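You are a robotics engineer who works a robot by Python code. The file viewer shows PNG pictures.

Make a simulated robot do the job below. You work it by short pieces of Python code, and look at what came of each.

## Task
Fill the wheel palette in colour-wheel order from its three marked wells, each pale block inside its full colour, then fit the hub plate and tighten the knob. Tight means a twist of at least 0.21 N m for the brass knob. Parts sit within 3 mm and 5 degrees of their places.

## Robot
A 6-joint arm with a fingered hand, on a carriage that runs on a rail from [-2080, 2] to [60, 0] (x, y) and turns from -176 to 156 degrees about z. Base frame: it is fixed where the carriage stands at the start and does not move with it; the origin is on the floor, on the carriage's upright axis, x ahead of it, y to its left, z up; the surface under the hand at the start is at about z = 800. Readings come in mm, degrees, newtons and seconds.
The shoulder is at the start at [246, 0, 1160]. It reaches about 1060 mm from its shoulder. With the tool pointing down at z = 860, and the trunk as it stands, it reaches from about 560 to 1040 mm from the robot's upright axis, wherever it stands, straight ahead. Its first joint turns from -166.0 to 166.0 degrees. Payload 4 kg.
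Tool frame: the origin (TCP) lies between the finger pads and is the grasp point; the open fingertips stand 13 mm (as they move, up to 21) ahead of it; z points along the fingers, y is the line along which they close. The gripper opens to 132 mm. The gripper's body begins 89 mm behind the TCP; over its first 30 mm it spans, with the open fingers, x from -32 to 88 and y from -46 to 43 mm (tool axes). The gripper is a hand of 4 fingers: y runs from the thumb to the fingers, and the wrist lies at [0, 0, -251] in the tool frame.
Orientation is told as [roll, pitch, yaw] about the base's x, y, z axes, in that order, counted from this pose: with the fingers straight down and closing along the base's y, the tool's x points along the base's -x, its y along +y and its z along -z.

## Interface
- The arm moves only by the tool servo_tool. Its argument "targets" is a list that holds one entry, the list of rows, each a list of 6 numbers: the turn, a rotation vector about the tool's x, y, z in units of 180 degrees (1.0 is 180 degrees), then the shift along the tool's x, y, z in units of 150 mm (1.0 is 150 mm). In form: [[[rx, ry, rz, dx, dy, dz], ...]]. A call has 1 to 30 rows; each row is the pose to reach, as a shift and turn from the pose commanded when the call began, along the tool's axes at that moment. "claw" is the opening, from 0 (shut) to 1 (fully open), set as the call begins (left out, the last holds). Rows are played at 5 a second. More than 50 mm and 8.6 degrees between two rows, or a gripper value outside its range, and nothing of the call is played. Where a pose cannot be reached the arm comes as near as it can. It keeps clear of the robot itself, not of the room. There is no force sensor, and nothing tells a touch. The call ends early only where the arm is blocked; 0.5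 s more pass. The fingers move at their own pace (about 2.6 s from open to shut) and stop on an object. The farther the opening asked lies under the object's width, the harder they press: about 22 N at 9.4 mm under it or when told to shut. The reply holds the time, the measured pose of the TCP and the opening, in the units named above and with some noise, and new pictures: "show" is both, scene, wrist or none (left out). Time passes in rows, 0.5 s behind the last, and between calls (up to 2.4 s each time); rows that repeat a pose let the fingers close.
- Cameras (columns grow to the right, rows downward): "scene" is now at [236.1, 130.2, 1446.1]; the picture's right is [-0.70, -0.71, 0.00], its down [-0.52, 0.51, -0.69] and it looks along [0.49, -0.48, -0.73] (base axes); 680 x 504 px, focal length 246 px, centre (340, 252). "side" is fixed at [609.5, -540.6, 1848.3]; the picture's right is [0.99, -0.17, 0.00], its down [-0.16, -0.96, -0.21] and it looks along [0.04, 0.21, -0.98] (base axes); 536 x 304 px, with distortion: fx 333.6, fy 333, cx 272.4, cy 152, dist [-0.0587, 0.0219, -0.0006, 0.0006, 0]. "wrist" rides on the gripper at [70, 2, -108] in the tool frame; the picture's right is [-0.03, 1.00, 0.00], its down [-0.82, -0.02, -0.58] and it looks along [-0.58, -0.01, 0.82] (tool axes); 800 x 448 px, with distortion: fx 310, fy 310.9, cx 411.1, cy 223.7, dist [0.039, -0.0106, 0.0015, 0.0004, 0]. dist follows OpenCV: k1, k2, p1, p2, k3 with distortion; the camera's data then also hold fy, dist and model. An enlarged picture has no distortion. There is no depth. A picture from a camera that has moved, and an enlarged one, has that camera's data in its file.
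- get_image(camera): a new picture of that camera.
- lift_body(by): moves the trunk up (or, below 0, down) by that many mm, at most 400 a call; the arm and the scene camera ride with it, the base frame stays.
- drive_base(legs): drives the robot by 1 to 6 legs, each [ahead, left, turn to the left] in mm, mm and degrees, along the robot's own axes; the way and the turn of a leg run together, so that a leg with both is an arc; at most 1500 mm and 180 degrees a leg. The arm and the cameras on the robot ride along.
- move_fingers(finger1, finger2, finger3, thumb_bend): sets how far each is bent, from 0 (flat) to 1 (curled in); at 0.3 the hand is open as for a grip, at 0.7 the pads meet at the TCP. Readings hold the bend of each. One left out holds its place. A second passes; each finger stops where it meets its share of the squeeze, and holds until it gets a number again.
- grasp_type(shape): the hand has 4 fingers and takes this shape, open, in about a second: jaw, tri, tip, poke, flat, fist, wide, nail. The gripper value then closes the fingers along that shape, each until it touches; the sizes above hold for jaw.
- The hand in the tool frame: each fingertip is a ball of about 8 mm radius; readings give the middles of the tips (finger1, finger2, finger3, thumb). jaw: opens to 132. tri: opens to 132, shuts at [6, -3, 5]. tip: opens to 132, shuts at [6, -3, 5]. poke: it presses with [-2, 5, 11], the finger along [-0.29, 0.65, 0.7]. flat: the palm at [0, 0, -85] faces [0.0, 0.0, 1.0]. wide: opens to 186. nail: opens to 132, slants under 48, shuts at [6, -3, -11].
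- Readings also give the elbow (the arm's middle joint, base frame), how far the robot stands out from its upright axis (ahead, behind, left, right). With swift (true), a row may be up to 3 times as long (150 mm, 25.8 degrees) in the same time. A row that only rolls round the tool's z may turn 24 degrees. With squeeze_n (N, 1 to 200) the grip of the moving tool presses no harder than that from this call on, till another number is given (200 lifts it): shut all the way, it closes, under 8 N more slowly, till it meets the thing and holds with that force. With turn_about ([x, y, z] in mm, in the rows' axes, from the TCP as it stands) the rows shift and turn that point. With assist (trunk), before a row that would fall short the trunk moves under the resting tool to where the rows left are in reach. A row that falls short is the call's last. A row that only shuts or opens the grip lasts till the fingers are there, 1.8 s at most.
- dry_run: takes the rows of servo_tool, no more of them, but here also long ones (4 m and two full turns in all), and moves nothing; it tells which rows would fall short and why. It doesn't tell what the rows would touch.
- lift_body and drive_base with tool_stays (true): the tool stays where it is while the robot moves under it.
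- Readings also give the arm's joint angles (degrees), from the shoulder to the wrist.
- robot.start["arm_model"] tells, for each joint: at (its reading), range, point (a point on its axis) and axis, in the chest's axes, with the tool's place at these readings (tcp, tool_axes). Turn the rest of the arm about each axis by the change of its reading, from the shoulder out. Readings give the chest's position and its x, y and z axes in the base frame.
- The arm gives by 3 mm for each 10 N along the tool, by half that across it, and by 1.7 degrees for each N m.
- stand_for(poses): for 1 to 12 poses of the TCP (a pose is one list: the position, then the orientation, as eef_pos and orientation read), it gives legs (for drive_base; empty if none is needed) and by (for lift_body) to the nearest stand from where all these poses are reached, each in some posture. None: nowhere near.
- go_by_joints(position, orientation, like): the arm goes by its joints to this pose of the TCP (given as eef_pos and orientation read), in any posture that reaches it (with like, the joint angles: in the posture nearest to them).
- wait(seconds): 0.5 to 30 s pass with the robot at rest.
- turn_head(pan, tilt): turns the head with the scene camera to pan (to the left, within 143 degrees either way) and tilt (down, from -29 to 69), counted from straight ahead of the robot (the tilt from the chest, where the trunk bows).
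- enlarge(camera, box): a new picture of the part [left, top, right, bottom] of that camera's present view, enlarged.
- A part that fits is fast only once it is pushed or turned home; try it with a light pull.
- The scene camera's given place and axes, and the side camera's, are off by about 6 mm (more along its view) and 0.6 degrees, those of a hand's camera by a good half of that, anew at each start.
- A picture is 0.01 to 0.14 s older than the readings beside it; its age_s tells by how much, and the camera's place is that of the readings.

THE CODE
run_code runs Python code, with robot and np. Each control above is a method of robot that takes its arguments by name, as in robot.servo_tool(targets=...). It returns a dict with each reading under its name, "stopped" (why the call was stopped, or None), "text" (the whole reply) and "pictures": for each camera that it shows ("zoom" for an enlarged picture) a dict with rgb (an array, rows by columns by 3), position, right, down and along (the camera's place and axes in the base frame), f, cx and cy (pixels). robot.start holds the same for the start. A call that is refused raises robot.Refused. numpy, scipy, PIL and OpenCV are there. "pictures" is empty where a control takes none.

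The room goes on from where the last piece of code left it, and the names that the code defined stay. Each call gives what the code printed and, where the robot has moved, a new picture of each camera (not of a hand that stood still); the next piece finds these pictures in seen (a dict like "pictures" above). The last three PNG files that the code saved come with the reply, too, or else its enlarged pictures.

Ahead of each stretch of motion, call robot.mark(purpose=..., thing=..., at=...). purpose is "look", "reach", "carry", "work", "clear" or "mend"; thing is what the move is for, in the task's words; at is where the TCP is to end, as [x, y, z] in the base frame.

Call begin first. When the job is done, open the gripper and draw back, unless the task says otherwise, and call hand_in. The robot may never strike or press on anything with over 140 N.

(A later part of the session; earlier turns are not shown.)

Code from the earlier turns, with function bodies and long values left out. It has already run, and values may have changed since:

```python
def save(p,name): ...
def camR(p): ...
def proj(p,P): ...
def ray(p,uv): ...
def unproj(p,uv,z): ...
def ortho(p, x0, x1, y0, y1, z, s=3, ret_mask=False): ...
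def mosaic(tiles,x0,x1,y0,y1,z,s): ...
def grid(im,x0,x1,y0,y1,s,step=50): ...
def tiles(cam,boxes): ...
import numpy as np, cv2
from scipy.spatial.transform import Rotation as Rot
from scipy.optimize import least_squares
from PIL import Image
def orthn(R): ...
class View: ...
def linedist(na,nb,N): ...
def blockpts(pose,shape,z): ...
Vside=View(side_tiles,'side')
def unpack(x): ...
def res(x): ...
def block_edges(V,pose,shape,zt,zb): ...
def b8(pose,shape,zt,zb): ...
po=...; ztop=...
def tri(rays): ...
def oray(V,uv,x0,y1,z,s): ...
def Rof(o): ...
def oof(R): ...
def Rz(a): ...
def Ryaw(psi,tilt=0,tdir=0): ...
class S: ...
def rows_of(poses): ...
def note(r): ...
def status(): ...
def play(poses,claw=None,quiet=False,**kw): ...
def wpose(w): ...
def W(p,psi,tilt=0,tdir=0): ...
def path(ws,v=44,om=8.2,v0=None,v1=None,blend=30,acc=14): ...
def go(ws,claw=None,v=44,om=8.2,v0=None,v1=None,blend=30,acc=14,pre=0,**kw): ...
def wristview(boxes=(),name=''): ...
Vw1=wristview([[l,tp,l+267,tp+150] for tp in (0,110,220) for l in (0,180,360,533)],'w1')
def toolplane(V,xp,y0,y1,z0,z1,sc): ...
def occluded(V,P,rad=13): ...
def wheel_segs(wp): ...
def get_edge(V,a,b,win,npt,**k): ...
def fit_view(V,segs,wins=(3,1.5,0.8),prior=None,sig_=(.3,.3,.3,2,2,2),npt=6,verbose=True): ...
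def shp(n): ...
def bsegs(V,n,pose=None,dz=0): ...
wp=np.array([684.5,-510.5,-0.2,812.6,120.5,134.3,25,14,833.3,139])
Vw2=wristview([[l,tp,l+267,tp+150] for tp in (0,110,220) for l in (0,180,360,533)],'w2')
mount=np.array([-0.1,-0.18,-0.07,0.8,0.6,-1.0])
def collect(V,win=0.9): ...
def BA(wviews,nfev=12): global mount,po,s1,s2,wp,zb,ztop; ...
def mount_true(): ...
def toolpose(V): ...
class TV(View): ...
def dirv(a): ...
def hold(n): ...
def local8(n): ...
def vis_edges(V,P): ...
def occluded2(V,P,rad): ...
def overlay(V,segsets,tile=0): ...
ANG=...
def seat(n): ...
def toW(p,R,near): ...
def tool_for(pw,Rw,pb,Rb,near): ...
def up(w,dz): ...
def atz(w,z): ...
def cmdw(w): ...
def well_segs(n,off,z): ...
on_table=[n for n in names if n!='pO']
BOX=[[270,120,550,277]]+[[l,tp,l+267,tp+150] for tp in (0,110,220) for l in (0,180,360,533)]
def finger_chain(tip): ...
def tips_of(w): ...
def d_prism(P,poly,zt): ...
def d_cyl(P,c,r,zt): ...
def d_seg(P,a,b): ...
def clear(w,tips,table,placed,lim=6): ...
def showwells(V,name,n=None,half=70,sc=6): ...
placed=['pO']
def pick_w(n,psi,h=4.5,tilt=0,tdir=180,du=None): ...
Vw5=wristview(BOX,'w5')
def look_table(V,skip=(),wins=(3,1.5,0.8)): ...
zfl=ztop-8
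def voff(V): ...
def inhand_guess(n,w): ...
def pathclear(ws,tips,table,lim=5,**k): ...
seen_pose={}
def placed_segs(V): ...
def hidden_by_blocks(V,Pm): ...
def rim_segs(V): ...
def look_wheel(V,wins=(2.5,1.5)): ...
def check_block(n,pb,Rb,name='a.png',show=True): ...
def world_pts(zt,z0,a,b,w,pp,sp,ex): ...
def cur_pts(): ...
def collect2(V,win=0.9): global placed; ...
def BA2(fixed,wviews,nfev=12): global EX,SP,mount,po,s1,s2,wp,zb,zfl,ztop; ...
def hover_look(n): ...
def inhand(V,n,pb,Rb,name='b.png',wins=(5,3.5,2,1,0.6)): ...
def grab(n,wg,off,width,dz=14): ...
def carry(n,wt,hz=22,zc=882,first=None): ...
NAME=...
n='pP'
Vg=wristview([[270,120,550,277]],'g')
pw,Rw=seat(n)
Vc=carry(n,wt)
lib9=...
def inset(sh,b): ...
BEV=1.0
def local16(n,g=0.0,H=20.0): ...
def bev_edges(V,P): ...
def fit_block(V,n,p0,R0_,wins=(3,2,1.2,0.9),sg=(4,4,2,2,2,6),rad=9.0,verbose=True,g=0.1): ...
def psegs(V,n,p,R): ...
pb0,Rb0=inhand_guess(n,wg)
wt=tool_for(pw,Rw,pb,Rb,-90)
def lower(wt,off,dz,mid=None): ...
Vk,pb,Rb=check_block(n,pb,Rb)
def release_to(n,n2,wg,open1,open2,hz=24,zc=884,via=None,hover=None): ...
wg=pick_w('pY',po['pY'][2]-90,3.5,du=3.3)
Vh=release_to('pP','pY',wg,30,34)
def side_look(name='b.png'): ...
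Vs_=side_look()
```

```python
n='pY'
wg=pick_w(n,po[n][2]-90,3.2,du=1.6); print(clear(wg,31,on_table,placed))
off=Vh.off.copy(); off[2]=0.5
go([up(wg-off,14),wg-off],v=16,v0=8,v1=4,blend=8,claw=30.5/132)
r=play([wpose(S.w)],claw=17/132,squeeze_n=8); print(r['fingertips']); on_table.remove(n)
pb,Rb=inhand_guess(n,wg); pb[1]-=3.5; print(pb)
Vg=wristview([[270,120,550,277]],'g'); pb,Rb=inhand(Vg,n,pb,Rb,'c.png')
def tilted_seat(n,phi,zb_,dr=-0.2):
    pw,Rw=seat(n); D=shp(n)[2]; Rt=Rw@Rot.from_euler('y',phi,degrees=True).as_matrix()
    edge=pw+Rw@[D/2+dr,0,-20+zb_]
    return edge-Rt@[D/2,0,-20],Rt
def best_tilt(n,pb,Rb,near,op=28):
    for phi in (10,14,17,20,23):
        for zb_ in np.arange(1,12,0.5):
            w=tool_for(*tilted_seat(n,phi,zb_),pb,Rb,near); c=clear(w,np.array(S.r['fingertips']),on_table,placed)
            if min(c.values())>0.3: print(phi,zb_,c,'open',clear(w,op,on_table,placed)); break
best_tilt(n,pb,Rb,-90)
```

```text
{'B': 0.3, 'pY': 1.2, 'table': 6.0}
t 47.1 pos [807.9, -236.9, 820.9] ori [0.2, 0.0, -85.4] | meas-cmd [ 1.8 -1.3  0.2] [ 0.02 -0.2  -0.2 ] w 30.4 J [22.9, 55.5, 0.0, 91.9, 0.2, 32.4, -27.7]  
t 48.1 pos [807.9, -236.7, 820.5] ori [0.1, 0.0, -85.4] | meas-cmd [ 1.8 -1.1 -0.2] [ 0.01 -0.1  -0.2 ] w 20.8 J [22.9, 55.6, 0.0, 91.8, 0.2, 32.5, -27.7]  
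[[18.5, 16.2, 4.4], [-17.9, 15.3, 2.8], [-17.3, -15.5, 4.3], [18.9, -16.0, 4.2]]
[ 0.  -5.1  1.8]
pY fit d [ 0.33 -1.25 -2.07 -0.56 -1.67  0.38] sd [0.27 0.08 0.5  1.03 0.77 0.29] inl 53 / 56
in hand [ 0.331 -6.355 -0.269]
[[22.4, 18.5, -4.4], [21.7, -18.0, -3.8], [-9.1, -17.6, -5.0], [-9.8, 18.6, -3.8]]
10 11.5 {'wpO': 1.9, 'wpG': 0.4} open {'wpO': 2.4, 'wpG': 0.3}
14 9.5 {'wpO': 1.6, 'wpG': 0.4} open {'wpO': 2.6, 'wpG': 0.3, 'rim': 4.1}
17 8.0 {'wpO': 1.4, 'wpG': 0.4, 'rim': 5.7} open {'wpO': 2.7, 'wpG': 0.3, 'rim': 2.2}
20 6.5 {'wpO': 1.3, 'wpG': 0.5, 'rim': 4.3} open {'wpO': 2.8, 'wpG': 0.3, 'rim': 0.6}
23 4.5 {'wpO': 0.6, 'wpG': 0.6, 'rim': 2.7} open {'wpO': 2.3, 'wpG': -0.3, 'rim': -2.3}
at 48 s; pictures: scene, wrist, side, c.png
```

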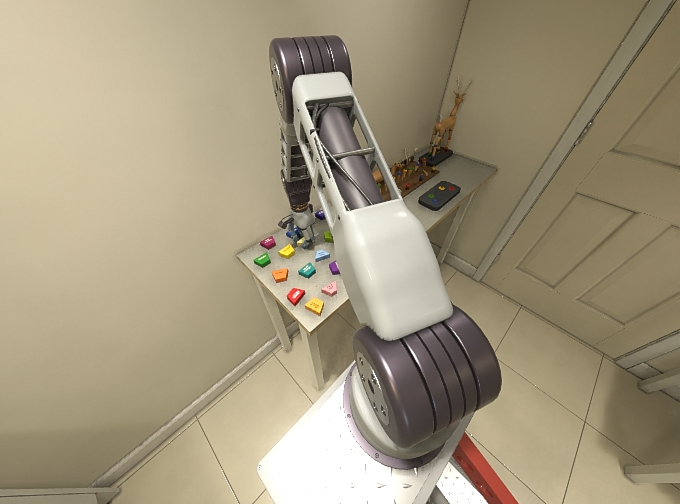

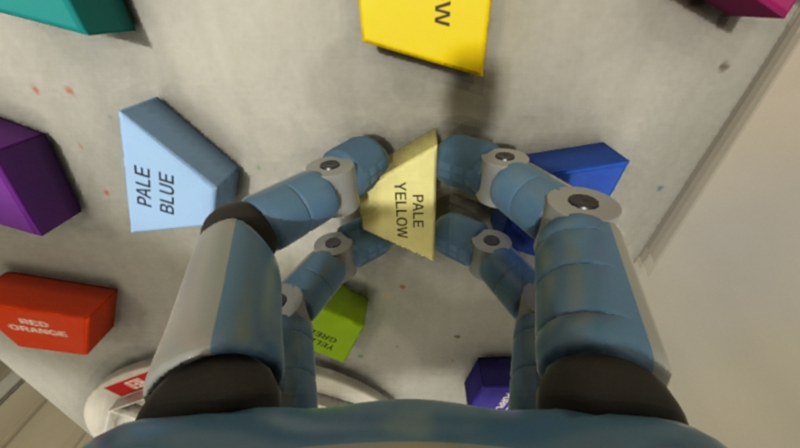

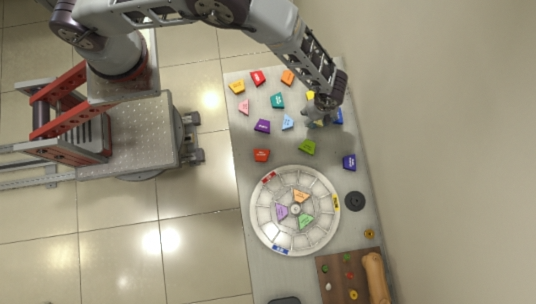

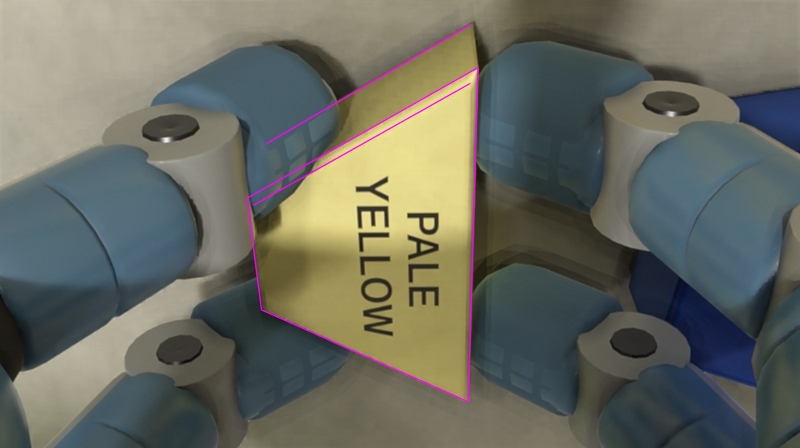

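```python
wt=tool_for(*tilted_seat(n,21,4.5),pb,Rb,-90); print(wt)
Vc=carry(n,wt,hz=18)
pb,Rb=inhand(Vc,n,pb,Rb)
best_tilt(n,pb,Rb,-90)
```

```text
[ 737.697 -512.033  837.653  -89.948    1.714   21.558]
{}
t 51.0 pos [738.5, -512.6, 856.2] ori [-21.7, 1.5, -90.4] | meas-cmd [-0.1 -1.7  0.9] [-0.19  0.14 -0.13] w 20.8 J [41.6, 78.1, 0.0, 36.3, -13.1, 83.3, -37.9]  
[[17.9, 13.8, 3.5], [-18.0, 14.7, 3.8], [-17.3, -15.5, 4.3], [18.5, -16.1, 5.3]]
w corr [-0.104  0.434 -0.173  0.369 -0.001 -0.862] n 51 med 0.10457008787198552
w corr [-0.629  0.483 -0.029 -0.115 -1.53  -0.735] n 103 med 0.09679226173903578
vision-cmd [-0.546 -2.44  -1.176  0.308  0.     0.   ]
pY fit d [ 0.36 -0.75 -0.1  -0.91  1.14  0.8 ] sd [0.33 0.11 0.57 1.19 0.82 0.39] inl 37 / 54
in hand [ 0.689 -7.107 -0.373]
[[20.4, 17.7, -4.2], [22.1, -18.2, -4.9], [-8.1, -18.1, -4.6], [-9.5, 17.7, -5.3]]
10 11.5 {'wpO': 0.4, 'wpG': 0.6} open {'wpO': 2.1, 'wpG': 0.6}
14 10.0 {'wpO': 0.8, 'wpG': 0.8} open {'wpO': 2.8, 'wpG': 1.2, 'rim': 3.8}
17 8.5 {'wpO': 0.7, 'wpG': 0.8, 'rim': 5.6} open {'wpO': 2.9, 'wpG': 1.1, 'rim': 1.8}
20 7.0 {'wpO': 0.6, 'wpG': 0.8, 'rim': 4.1} open {'wpO': 2.9, 'wpG': 1.0, 'rim': 0.0}
23 5.5 {'wpO': 0.6, 'wpG': 0.8, 'rim': 2.9} open {'wpO': 3.0, 'wpG': 0.9, 'rim': -1.9}
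at 51 s; pictures: scene, wrist, side, a.png, b.png
```

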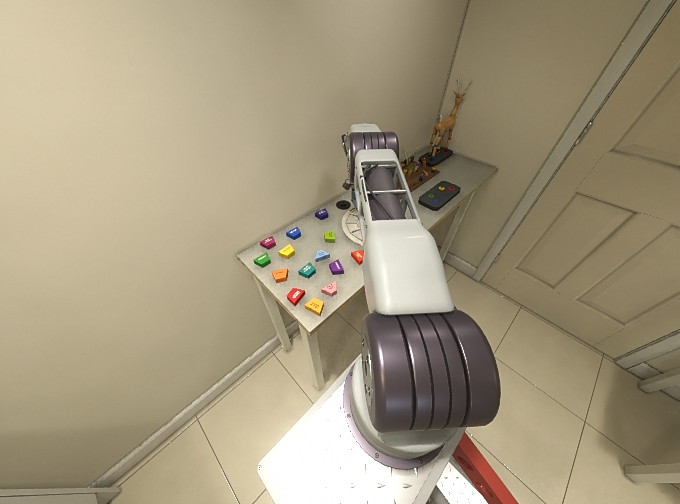

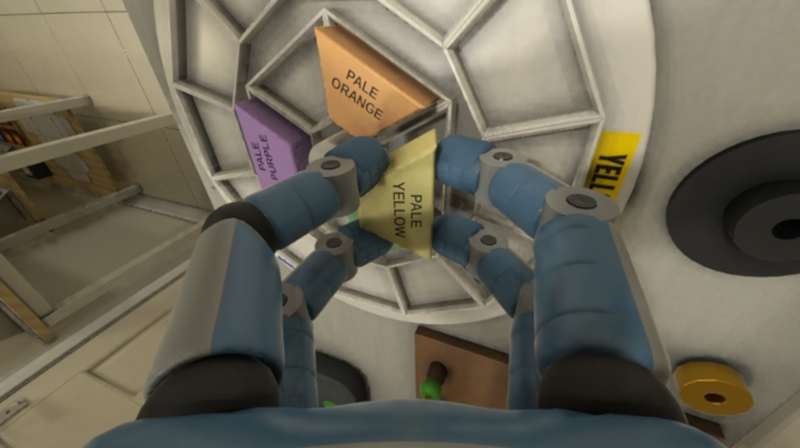

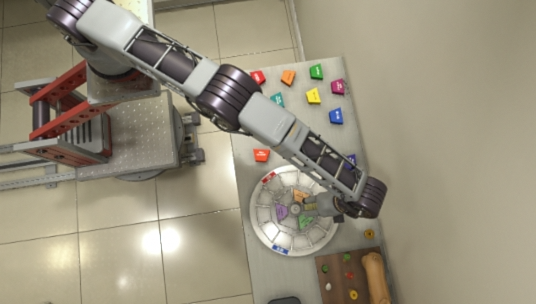

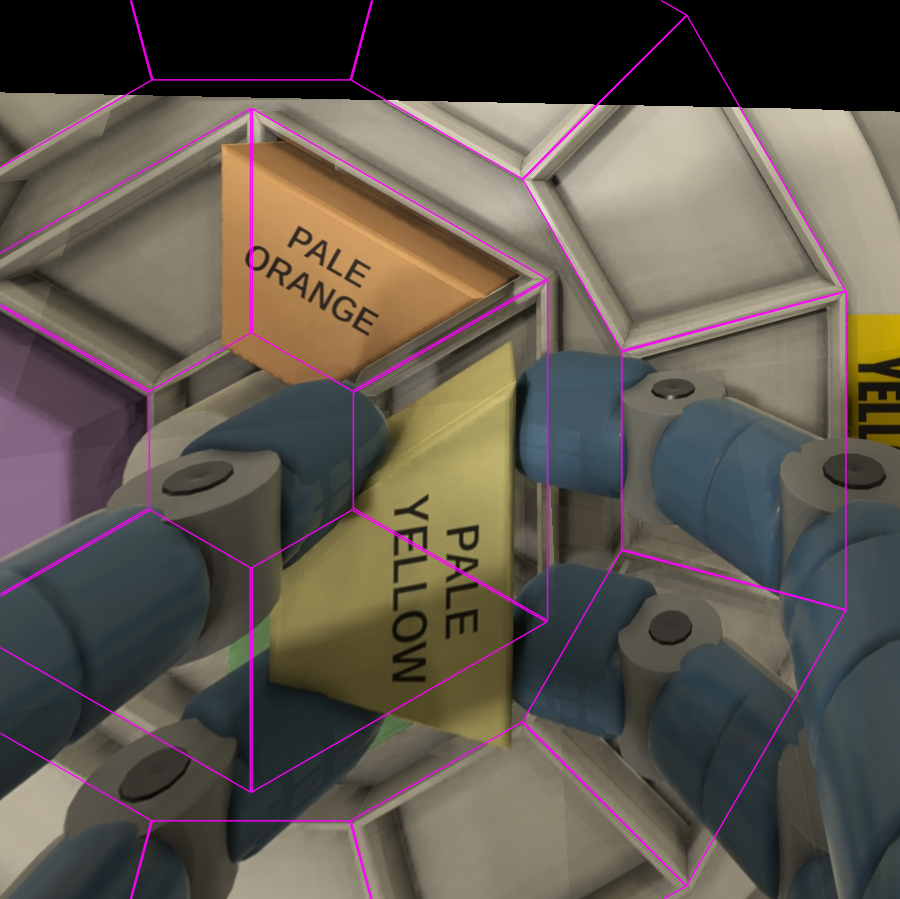

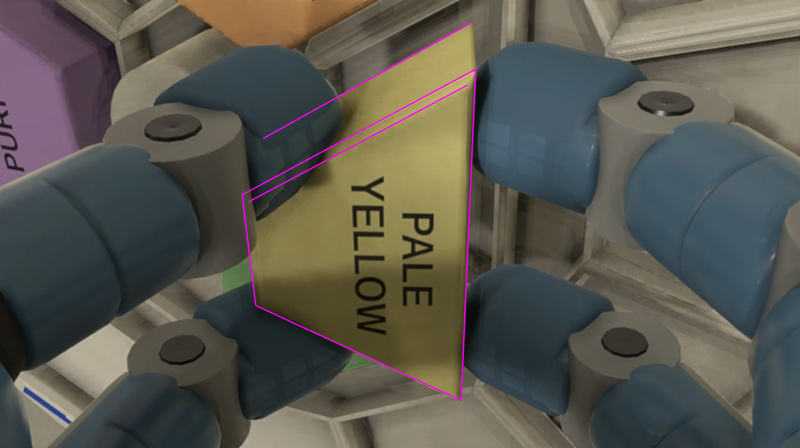

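```python
lib10 = r'''
def fit_view(V,segs,wins=(3,1.5,0.8),prior=None,sig_=(.3,.3,.3,2,2,2),npt=6,verbose=True):
    prior=V.corr.copy() if prior is None else prior
    for win in wins:
        Q=[];N=[];D=[]
        for sg in segs:
            sg=np.array(sg if len(sg)==4 else tuple(sg)*2); a=(sg[0]+sg[2])/2; b=(sg[1]+sg[3])/2; two=not np.allclose(sg[0],sg[2])
            e=get_edge(V,a,b,win+0.5*two,npt if np.linalg.norm(b-a)>10 else 2)
            if e is None: continue
            for n in e[0]: Q.append(sg);N.append(n);D.append(e[1])
        Q,N,D=map(np.array,(Q,N,D)); wgt=np.where((Q[:,0]!=Q[:,2]).any(1),0.6,1)
        def err(c):
            q=V.norm(Q,c); e1=linedist(q[:,0],q[:,1],N)*D; e2=linedist(q[:,2],q[:,3],N)*D
            return np.where(np.abs(e1)<np.abs(e2),e1,e2)
        def f(c):
            e=err(c)*wgt/(0.2*win+0.15); return np.r_[np.sign(e)*np.sqrt(np.log1p(e*e))*0.6,(c-prior)/sig_]
        s=least_squares(f,V.corr); V.corr=s.x
    if verbose: print(V.name,'corr-prior',(V.corr-prior).round(2),'sd',np.sqrt(np.diag(np.linalg.inv(s.jac.T@s.jac)))[3:].round(2),'n',len(N),'med',round(np.median(np.abs(err(V.corr))),2))
def bev_segs(V,n,p,R,bottom=True):
    P=local16(n,0.1)@R.T+p; return [tuple(P[list(e)]) for e in bev_edges(V,P) if bottom or not 4<=e[0]<8]
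def placed_pose(n):
    q,R=seat(n); ps=seen_pose.get(n)
    return (q,R) if ps is None else (np.r_[ps[:2],q[2]],Rz(ps[2]))
def look_wheel(V,wins=(2.5,1.5)):
    ws_=wheel_segs(wp)
    segs=[s_ for n in placed for s_ in bev_segs(V,n,*placed_pose(n),bottom=False)]+[tuple(x) for x in ws_[[1,4,7]]]+[(a+(b-a)*0.6,b) for a,b in ws_[[0,3,6]]]+[(a,a+(b-a)*0.4) for a,b in ws_[[2,5,8]]]+[sg for n in on_table if po[n][1]<-290 for sg in bev_segs(V,n,np.r_[po[n][:2],ztop],Rz(po[n][2]))]
    pr=mount.copy(); sg_=(.08,.08,.08,1.0,1.0,1.0)
    fit_view(V,segs,wins=wins,prior=pr,sig_=sg_,npt=8)
    segs2=segs+rim_segs(V)
    fit_view(V,segs2,wins=(1.0,0.7),prior=pr,sig_=sg_,npt=6)
    V.off=voff(V); print('vision-cmd',V.off[:4]); return segs2
def look_table(V,skip=(),wins=(3,1.5,0.8)):
    c=V.tp; segs=[sg for n in on_table if n not in skip and np.linalg.norm(po[n][:2]-c[:2])<200 for sg in bev_segs(V,n,np.r_[po[n][:2],ztop],Rz(po[n][2]))]
    fit_view(V,segs,wins=wins,prior=mount.copy(),sig_=(.08,.08,.08,1.,1.,1.))
    V.off=voff(V); print('vision-cmd',V.off[:4]); return [s_[:2] for s_ in segs]
def measure_placed(V,ns=None,store=True):
    for n in (placed if ns is None else ns):
        q,R=seat(n); p,R2=fit_block(V,n,q,R,wins=(2,1.2,0.8),sg=(3,3,.05,.05,.05,4),verbose=False,g=0.0)
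        a=np.degrees(np.arctan2(R2[1,0],R2[0,0])); d=R.T@(p-q); da=(a-ANG[n]-wp[2]+180)%360-180
        if store: seen_pose[n]=np.r_[p[:2],a]
        print(n,'radial %.2f side %.2f turn %.2f'%(d[0],d[1],da),end=' | ')
    print()
'''
open('lib10.py','w').write(lib10); exec(lib10)
measure_placed(Vs_)
Vc.corr=mount.copy(); look_wheel(Vc); showwells(Vc,'a.png',n,90,5)
```

```text
pO radial 0.02 side 0.63 turn -0.01 | pG radial 0.46 side 0.39 turn 0.18 | pP radial 0.88 side -0.44 turn -0.07 | 
w corr-prior [ 0.01  0.06  0.02  1.53 -0.2   0.29] sd [0.31 0.3  0.42] n 55 med 0.29
w corr-prior [-0.01 -0.03 -0.04  1.38  0.33  0.02] sd [0.22 0.27 0.15] n 113 med 0.12
vision-cmd [ 0.021 -2.716 -0.329 -0.01 ]
at 51 s; pictures: a.png
```

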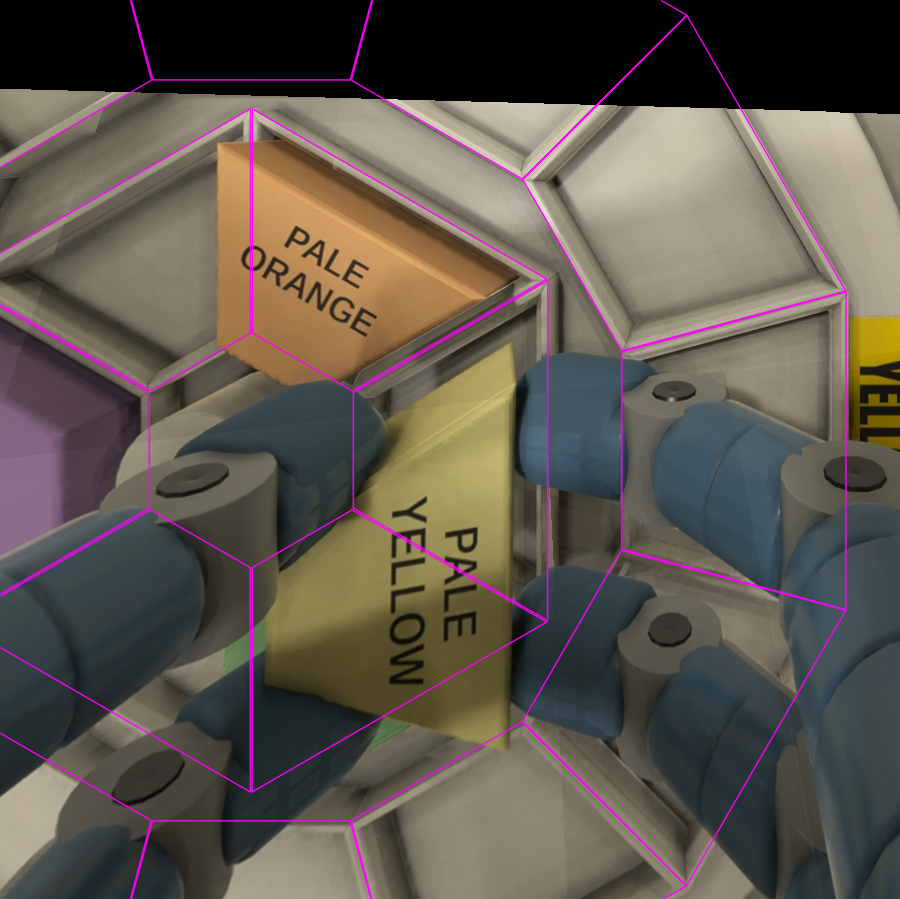

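```python
def edge_report(V,n,pb,Rb):
    pv,Rv=toolpose(V); pw,Rw=seat(n); D=shp(n)[2]
    e=pv+Rv@(pb+Rb@[D/2,0,-20]); print('outer bottom edge - seat',Rw.T@(e-pw)-[D/2,0,-20])
wt=tool_for(*tilted_seat(n,21,5.5,-0.4),pb,Rb,-90)
off=Vc.off.copy(); off[2]=0.3
lower(wt,off,0)
Vk,pb,Rb=check_block(n,pb,Rb); edge_report(Vk,n,pb,Rb)
```

```text
t 51.9 pos [737.6, -510.8, 838.8] ori [-22.3, 1.0, -89.0] | meas-cmd [-0.5 -1.2  0.9] [ 0.06 -0.15  0.08] w 21.2 J [41.1, 79.2, 0.0, 36.6, -14.1, 81.9, -38.1]  
[[17.9, 13.8, 3.5], [-18.0, 14.7, 3.8], [-17.3, -15.5, 4.3], [18.5, -16.1, 5.3]]
c corr-prior [ 0.    0.    0.01  0.66  0.09 -0.03] sd [0.29 0.28 0.39] n 48 med 0.21
c corr-prior [-0.04 -0.03 -0.02  0.51  0.78  0.04] sd [0.21 0.25 0.15] n 107 med 0.07
vision-cmd [ 0.219 -2.682  1.021  0.123]
pY fit d [ 0.59  0.15 -0.9   1.    0.19  0.98] sd [0.3  0.11 0.51 1.23 0.8  0.45] inl 43 / 53
block-seat [ 8.474  0.603 11.354] [ 0.068 21.7   -0.86 ]
outer bottom edge - seat [-0.051  0.452  6.882]
at 52 s; pictures: scene, wrist, side, a.png
```

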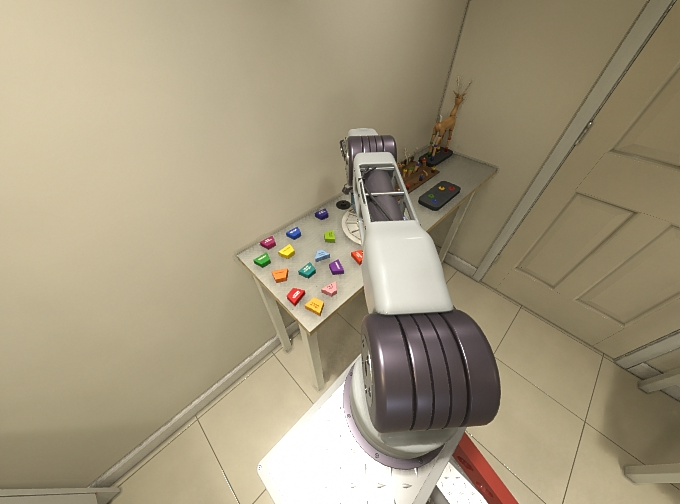

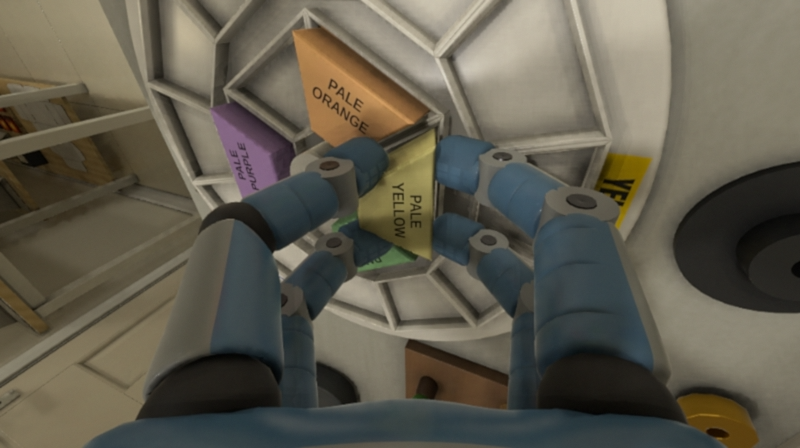

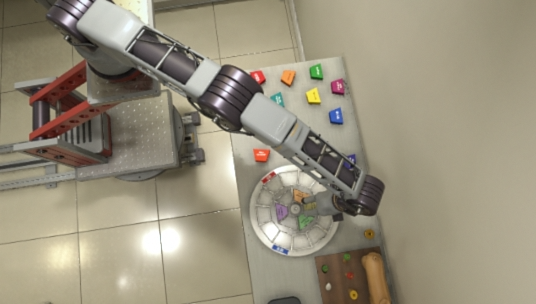

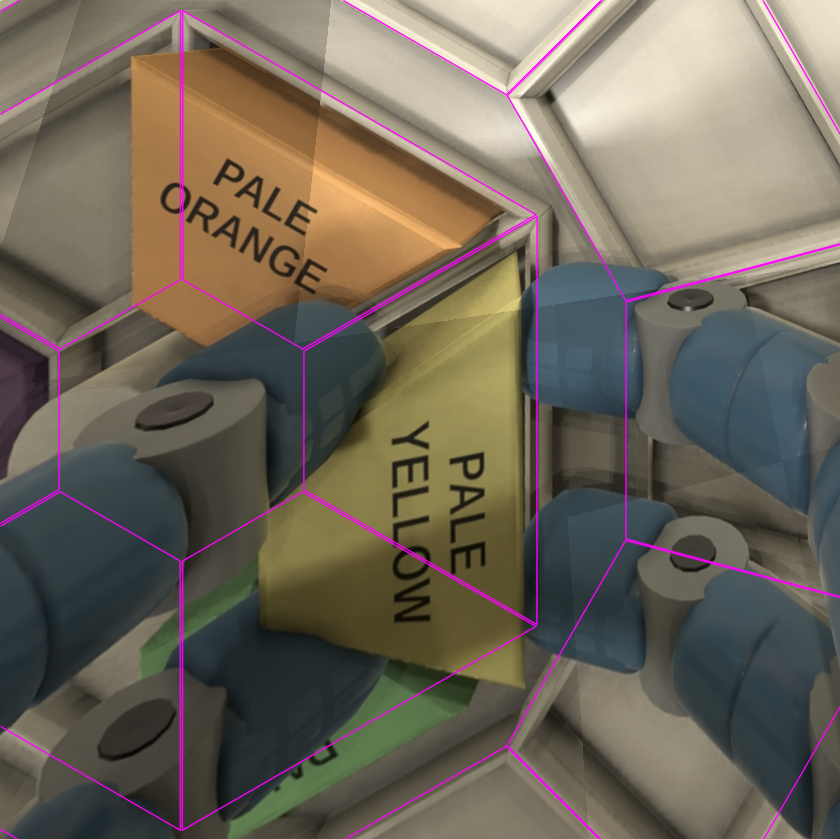

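```python
robot.mark(purpose='clear',thing='pale yellow block',at=atz(S.w,884)[:3].round(1).tolist())
w1=atz(S.w,884); w1[0]+=6
go([w1],claw=29/132,pre=3,v0=4,v1=20)
Vk=wristview(BOX,'w'); Vk.corr=mount.copy(); look_wheel(Vk)
p_,R_=fit_block(Vk,n,*seat(n),sg=(4,4,4,6,6,6)); showwells(Vk,'a.png',n,80,5)
```

```text
t 54.1 pos [743.8, -511.4, 885.0] ori [-22.3, 1.0, -89.1] | meas-cmd [-0.3 -1.8  1. ] [ 0.06 -0.15 -0.02] w 28.9 J [40.9, 76.0, 0.0, 36.4, -13.9, 85.4, -38.6]  
w corr-prior [-0.    0.03 -0.    0.93 -0.03  0.2 ] sd [0.31 0.29 0.38] n 75 med 0.12
w corr-prior [-0.04  0.04  0.    0.61  0.38  0.47] sd [0.24 0.28 0.17] n 129 med 0.18
vision-cmd [-0.092 -2.379 -0.808  0.019]
pY fit d [ 0.23 -0.43  1.24  1.38 -3.14 -0.37] sd [0.23 0.25 0.6  0.85 0.52 0.36] inl 56 / 65
at 54 s; pictures: scene, wrist, side, a.png
```

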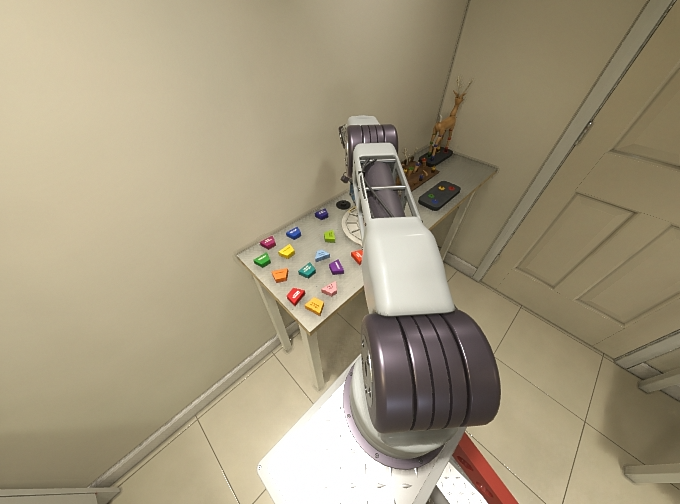

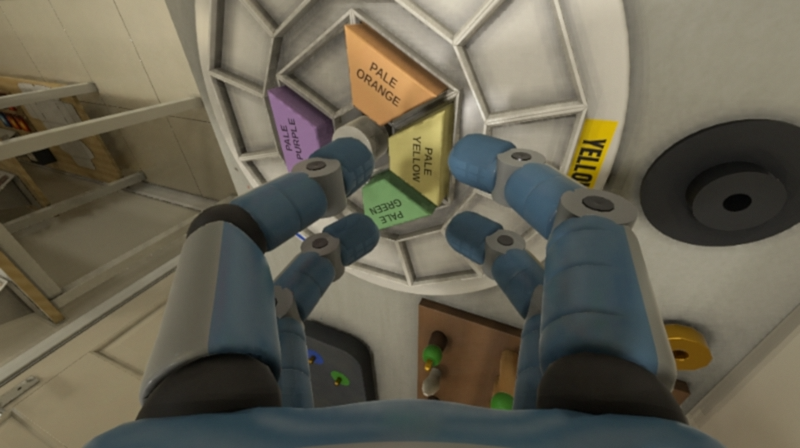

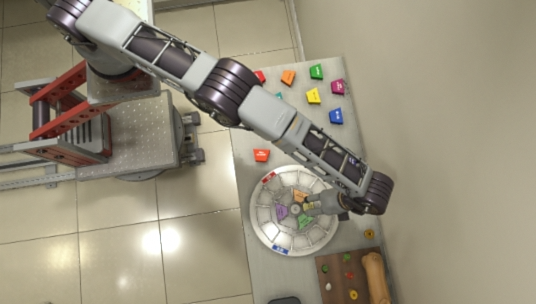

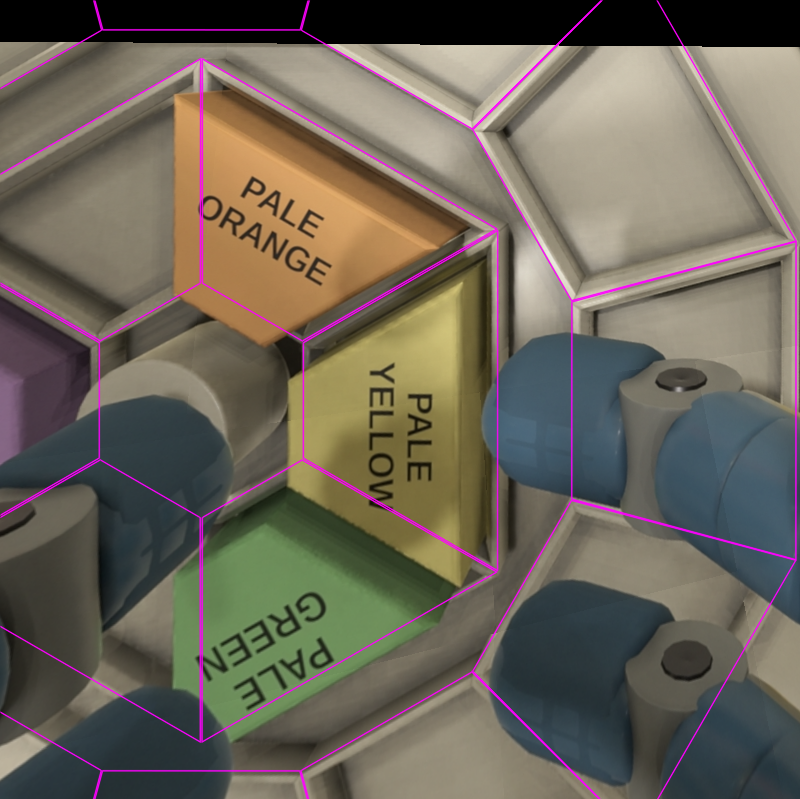

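```python
lib9=lib9.replace("verbose=True,g=0.1):","verbose=True,g=0.1,bottom=True):").replace("        for e in bev_edges(V,P):\n            a=","        for e in bev_edges(V,P):\n            if not bottom and 4<=e[0]<8: continue\n            a="); open('lib9.py','w').write(lib9); exec(lib9)
for m in ('pY','pO','pG'): fit_block(Vk,m,*seat(m),wins=(2,1.2,0.8),sg=(4,4,4,6,6,6),bottom=False)
placed.append('pY')
def goto_hover(n2,wg,open2,hz=24,zc=884,via=None,hover=None):
    robot.mark(purpose='reach',thing=NAME.get(n2,n2)+(' block' if n2 in NAME else ''),at=wg[:3].round(1).tolist())
    wh=cmdw(up(wg,hz)) if hover is None else hover; ws=([] if via is None else [via])+[atz(wh,zc),wh]; pc=pathclear(ws,open2,on_table); print('path',pc)
    assert min(pc.values(),default=9)>1.5
    go(ws,claw=open2/132,v0=20,v1=4)
    return hover_look(n2)
bias=np.array([0.0,-1.7,0.5])
n='pB'; wg=pick_w(n,po[n][2]-270,3.0,du=4.5); print(wg,clear(wg,36,on_table,placed))
Vh=goto_hover(n,wg,36)
Vs_=side_look(); measure_placed(Vs_)
```

```text
pY fit d [-0.78 -1.47 -1.36 -0.79 -0.98  0.09] sd [0.52 0.51 1.34 1.32 1.07 0.42] inl 54 / 56
pO fit d [-0.89 -0.41 -0.57 -1.85  1.17  1.07] sd [0.56 0.34 1.24 0.57 1.63 0.38] inl 46 / 56
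pG fit d [-0.14 -0.97  0.31 -0.53  2.74 -1.06] sd [0.75 0.99 1.38 1.53 1.07 0.56] inl 37 / 41
[ 705.496 -233.961  821.435 -110.049    0.      -0.   ] {'pB': 2.1}
path {}
t 56.7 pos [705.4, -233.7, 845.7] ori [-0.4, -0.1, -110.0] | meas-cmd [-0.1 -1.4  0.8] [0.04 0.41 0.05] w 35.0 J [26.8, 45.8, 0.0, 110.9, -0.2, 23.6, -6.5]  
h corr-prior [-0.01 -0.02  0.07  0.46 -1.12 -0.52] sd [0.25 0.22 0.18] n 92 med 0.16
vision-cmd [ 0.253 -1.183  0.236  0.16 ]
pO radial -0.01 side 0.66 turn -0.15 | pG radial 0.29 side -1.15 turn 0.10 | pP radial 0.89 side -0.45 turn -0.06 | pY radial 0.13 side 0.23 turn -0.16 |
at 57 s; pictures: scene, wrist, side, a.png, b.png
```

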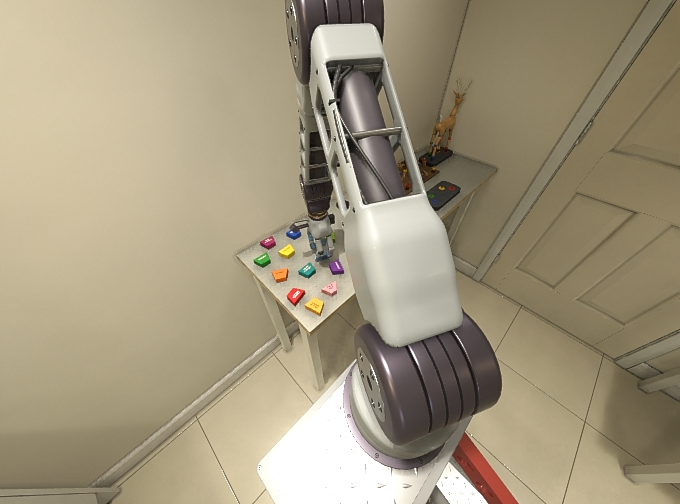

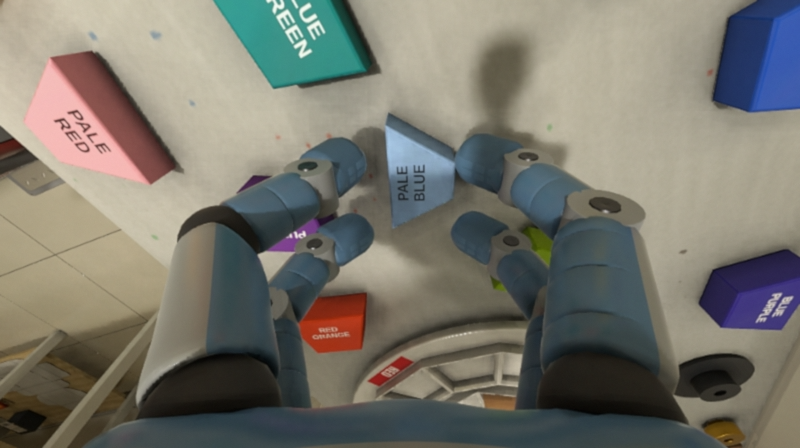

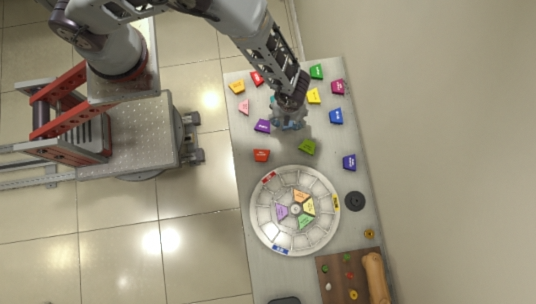

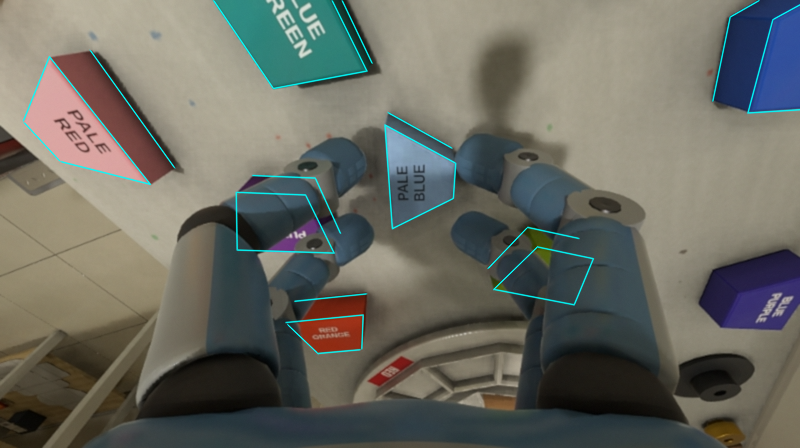

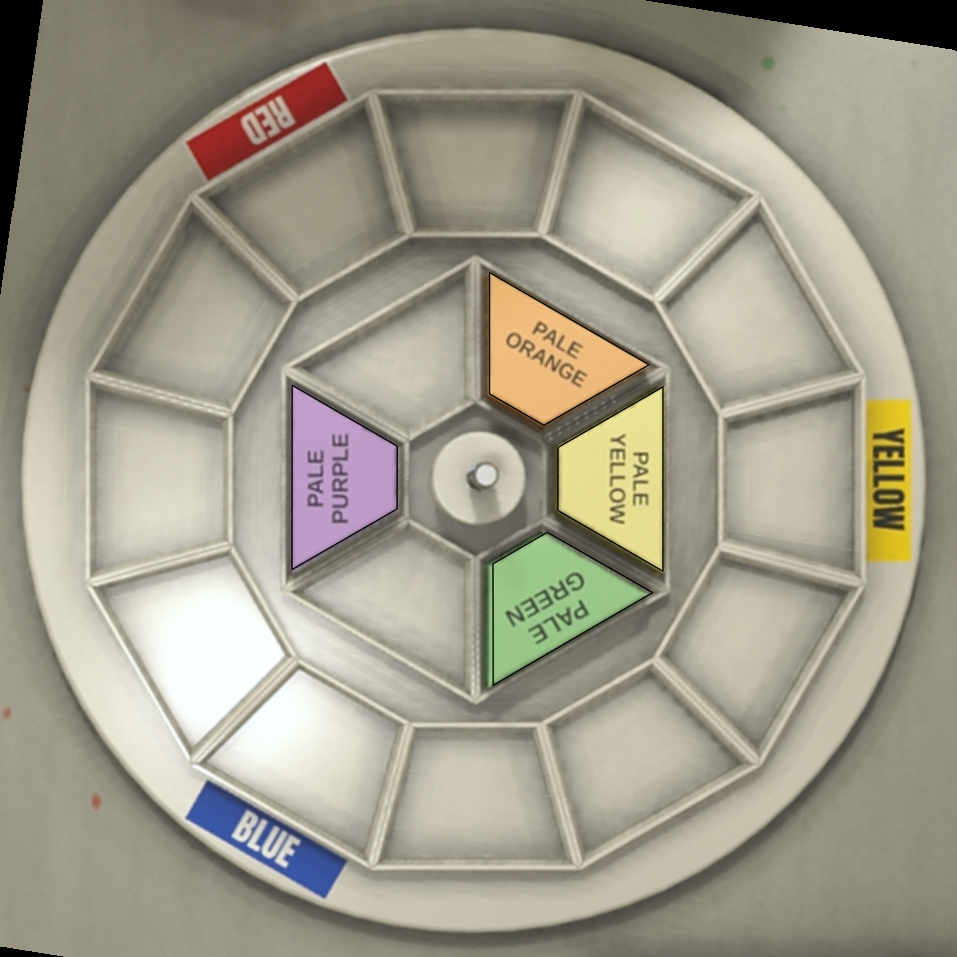

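```python
def do_grab(n,wg,width,push=0):
    off=Vh.off.copy(); off[2]=0.5*off[2]
    grab(n,wg,off,width)
    pb,Rb=inhand_guess(n,wg); pb+=Rb@[-push,0,0]; pb[2]-=1
    Vg=wristview([[270,120,550,277]],'g'); return inhand(Vg,n,pb,Rb,'c.png')
pb,Rb=do_grab(n,wg,17,1.5)
wt=tool_for(*tilted_seat(n,21,5.5,-0.4),pb,Rb,-30); print(wt)
Vc=carry(n,wt,hz=18)
pb,Rb=inhand(Vc,n,pb,Rb)
best_tilt(n,pb,Rb,-30)
```

```text
t 57.6 pos [706.2, -233.8, 821.1] ori [-0.2, -0.2, -110.4] | meas-cmd [ 1.  -1.  -0.2] [-0.12  0.26 -0.19] w 35.0 J [26.9, 48.8, 0.0, 110.3, -0.5, 21.0, -6.1]  
t 58.9 pos [706.1, -233.6, 821.4] ori [-0.1, -0.2, -110.4] | meas-cmd [ 0.9 -0.8  0.1] [-0.15  0.16 -0.19] w 20.9 J [26.9, 48.7, 0.0, 110.4, -0.5, 21.0, -6.1]  
[[18.1, 15.8, 5.1], [-17.8, 16.0, 4.3], [-17.7, -16.3, 4.2], [18.0, -16.9, 4.3]]
pB fit d [ 1.18  0.19 -1.5   0.15  0.39 -1.95] sd [0.32 0.13 0.56 1.27 0.84 0.33] inl 36 / 56
in hand [ 1.179  6.192 -0.505]
[[-10.2, -16.5, -5.7], [-9.2, 19.3, -4.7], [23.1, 18.1, -4.6], [22.5, -17.6, -5.0]]
[ 658.21  -558.353  838.537  -32.048   18.103  -10.922]
{}
t 62.5 pos [658.4, -557.7, 855.1] ori [20.9, 0.4, -32.2] | meas-cmd [ 0.2 -1.  -0.9] [-0.17  0.18 -0.21] w 20.0 J [60.0, 67.7, 0.0, 59.2, 20.2, 65.0, -128.1]  
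[[18.0, 17.2, 3.7], [-17.8, 16.0, 4.3], [-17.7, -16.3, 4.2], [17.4, -15.1, 4.1]]
w corr-prior [ 0.04  0.02 -0.05 -1.71 -0.12 -0.27] sd [0.23 0.27 0.3 ] n 121 med 0.11
w corr-prior [ 0.02  0.03 -0.09 -1.5   0.17 -0.01] sd [0.16 0.21 0.15] n 171 med 0.15
vision-cmd [-0.358 -2.59   0.032 -0.224]
pB fit d [-0.42  0.02  0.49  0.38 -0.36  1.15] sd [0.29 0.11 0.48 1.16 0.68 0.4 ] inl 37 / 49
in hand [ 0.756  6.208 -0.013]
[[-11.3, -17.1, -3.6], [-9.6, 18.7, -4.2], [22.7, 18.1, -4.4], [21.0, -16.9, -4.3]]
10 11.5 {'wpG': 0.7, 'wpP': 1.7} open {'wpG': 1.1, 'wpP': 1.2}
14 9.5 {'wpG': 0.5, 'wpP': 1.6} open {'wpG': 1.2, 'wpP': 1.3, 'rim': 4.2}
17 8.5 {'wpG': 0.8, 'wpP': 2.0} open {'wpG': 1.7, 'wpP': 1.8, 'rim': 2.4}
20 7.0 {'wpG': 0.7, 'wpP': 2.0, 'rim': 4.8} open {'wpG': 1.6, 'wpP': 1.8, 'rim': 0.2}
23 5.5 {'wpG': 0.6, 'wpP': 2.0, 'rim': 3.3} open {'wpG': 1.5, 'wpP': 1.8, 'rim': -1.6}
at 63 s; pictures: scene, wrist, side, c.png, a.png, b.png
```

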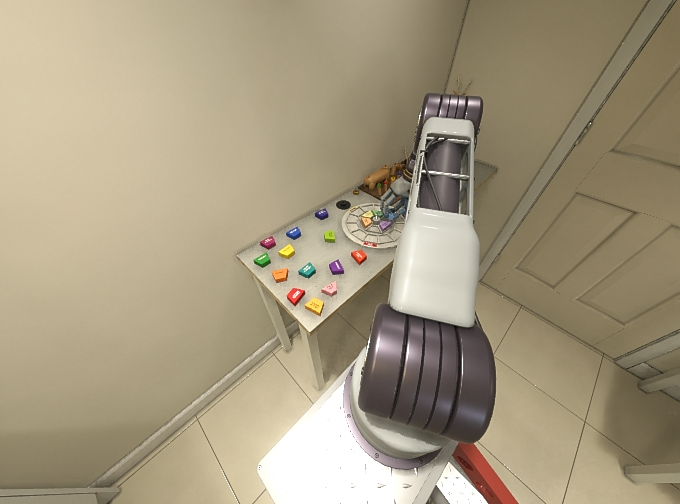

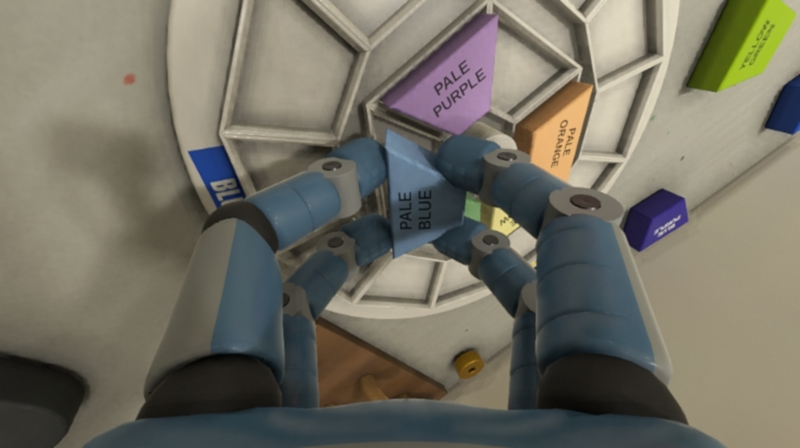

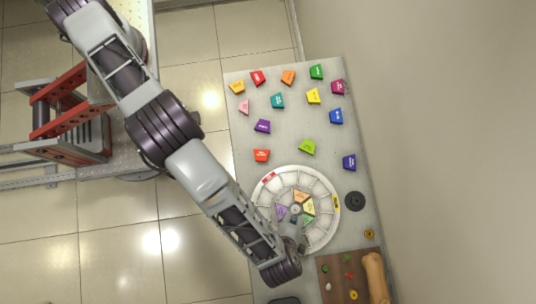

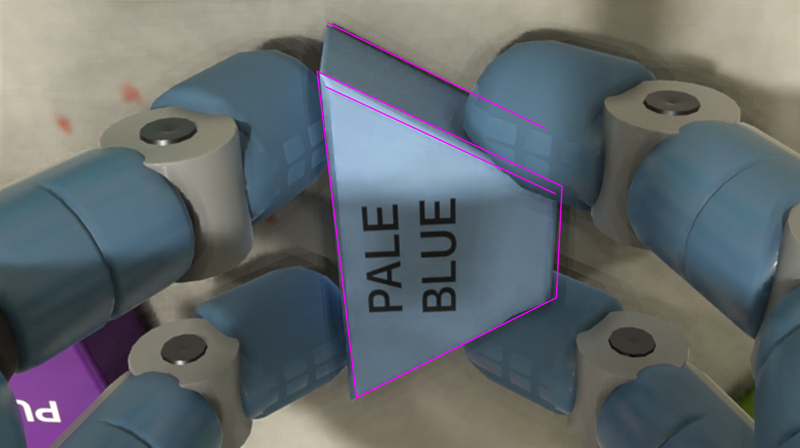

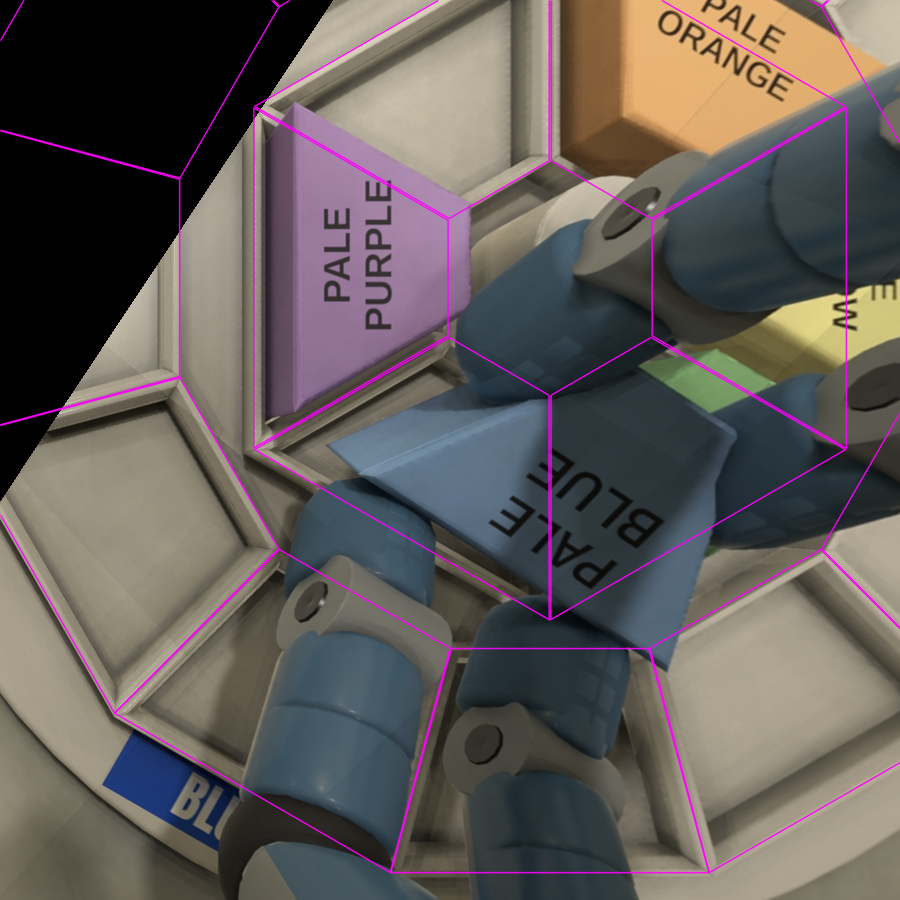

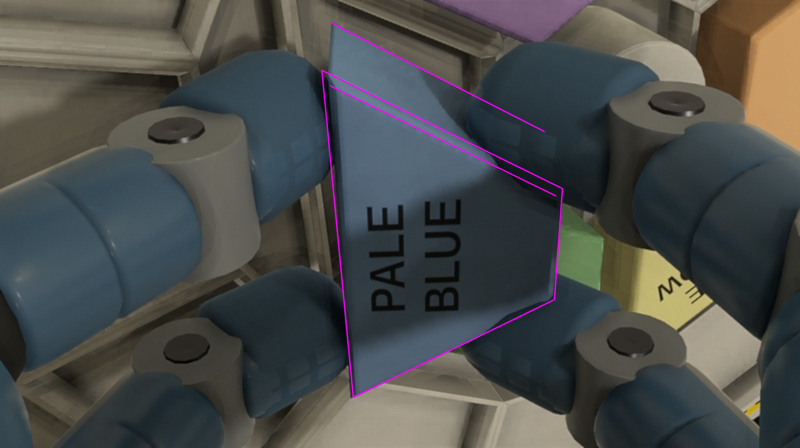

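```python
T=TV(Vc); k=[i for i,t in enumerate(T.tiles) if abs(t['f']-886)<15][0]
for dy in (-3,-1.5,0,1.5):
    p_,R_=fit_block(T,n,pb,Rb@Rz(dy),wins=(1.2,0.8,0.8)); print('  yaw',np.degrees(Rot.from_matrix(Rb.T@R_).as_rotvec()),p_)
im=T.tiles[k]['rgb'][:430,250:620]; im=np.clip((im/255.)**0.7*330-30,0,255).astype(np.uint8)
im2=overlay(T,[(psegs(T,n,pb,Rb),(255,0,255))],k)[:430,250:620]
Image.fromarray(cv2.resize(np.hstack([im,im2]),None,fx=1.8,fy=1.8,interpolation=cv2.INTER_CUBIC)).save('a.png')
```

```text
pB fit d [-0.72  0.46  1.11 -0.    0.04 -2.91] sd [0.32 0.12 0.53 1.25 0.84 0.37] inl 36 / 48
  yaw [-0.017 -0.002 -0.09 ] [0.032 6.663 1.1  ]
pB fit d [-0.68  0.45  1.06 -0.02  0.07 -1.48] sd [0.32 0.13 0.52 1.26 0.82 0.39] inl 36 / 50
  yaw [-0.052  0.016 -0.021] [0.077 6.656 1.046]
pB fit d [-0.06  0.02  0.09  0.05 -0.12  0.11] sd [0.29 0.11 0.48 1.16 0.7  0.41] inl 37 / 50
  yaw [ 0.113 -0.048 -0.112] [0.698 6.229 0.082]
pB fit d [-0.05  0.02  0.09  0.03 -0.13  1.6 ] sd [0.29 0.11 0.48 1.17 0.69 0.41] inl 37 / 50
  yaw [ 0.119 -0.037 -0.099] [0.701 6.229 0.082]
at 63 s; pictures: a.png
```

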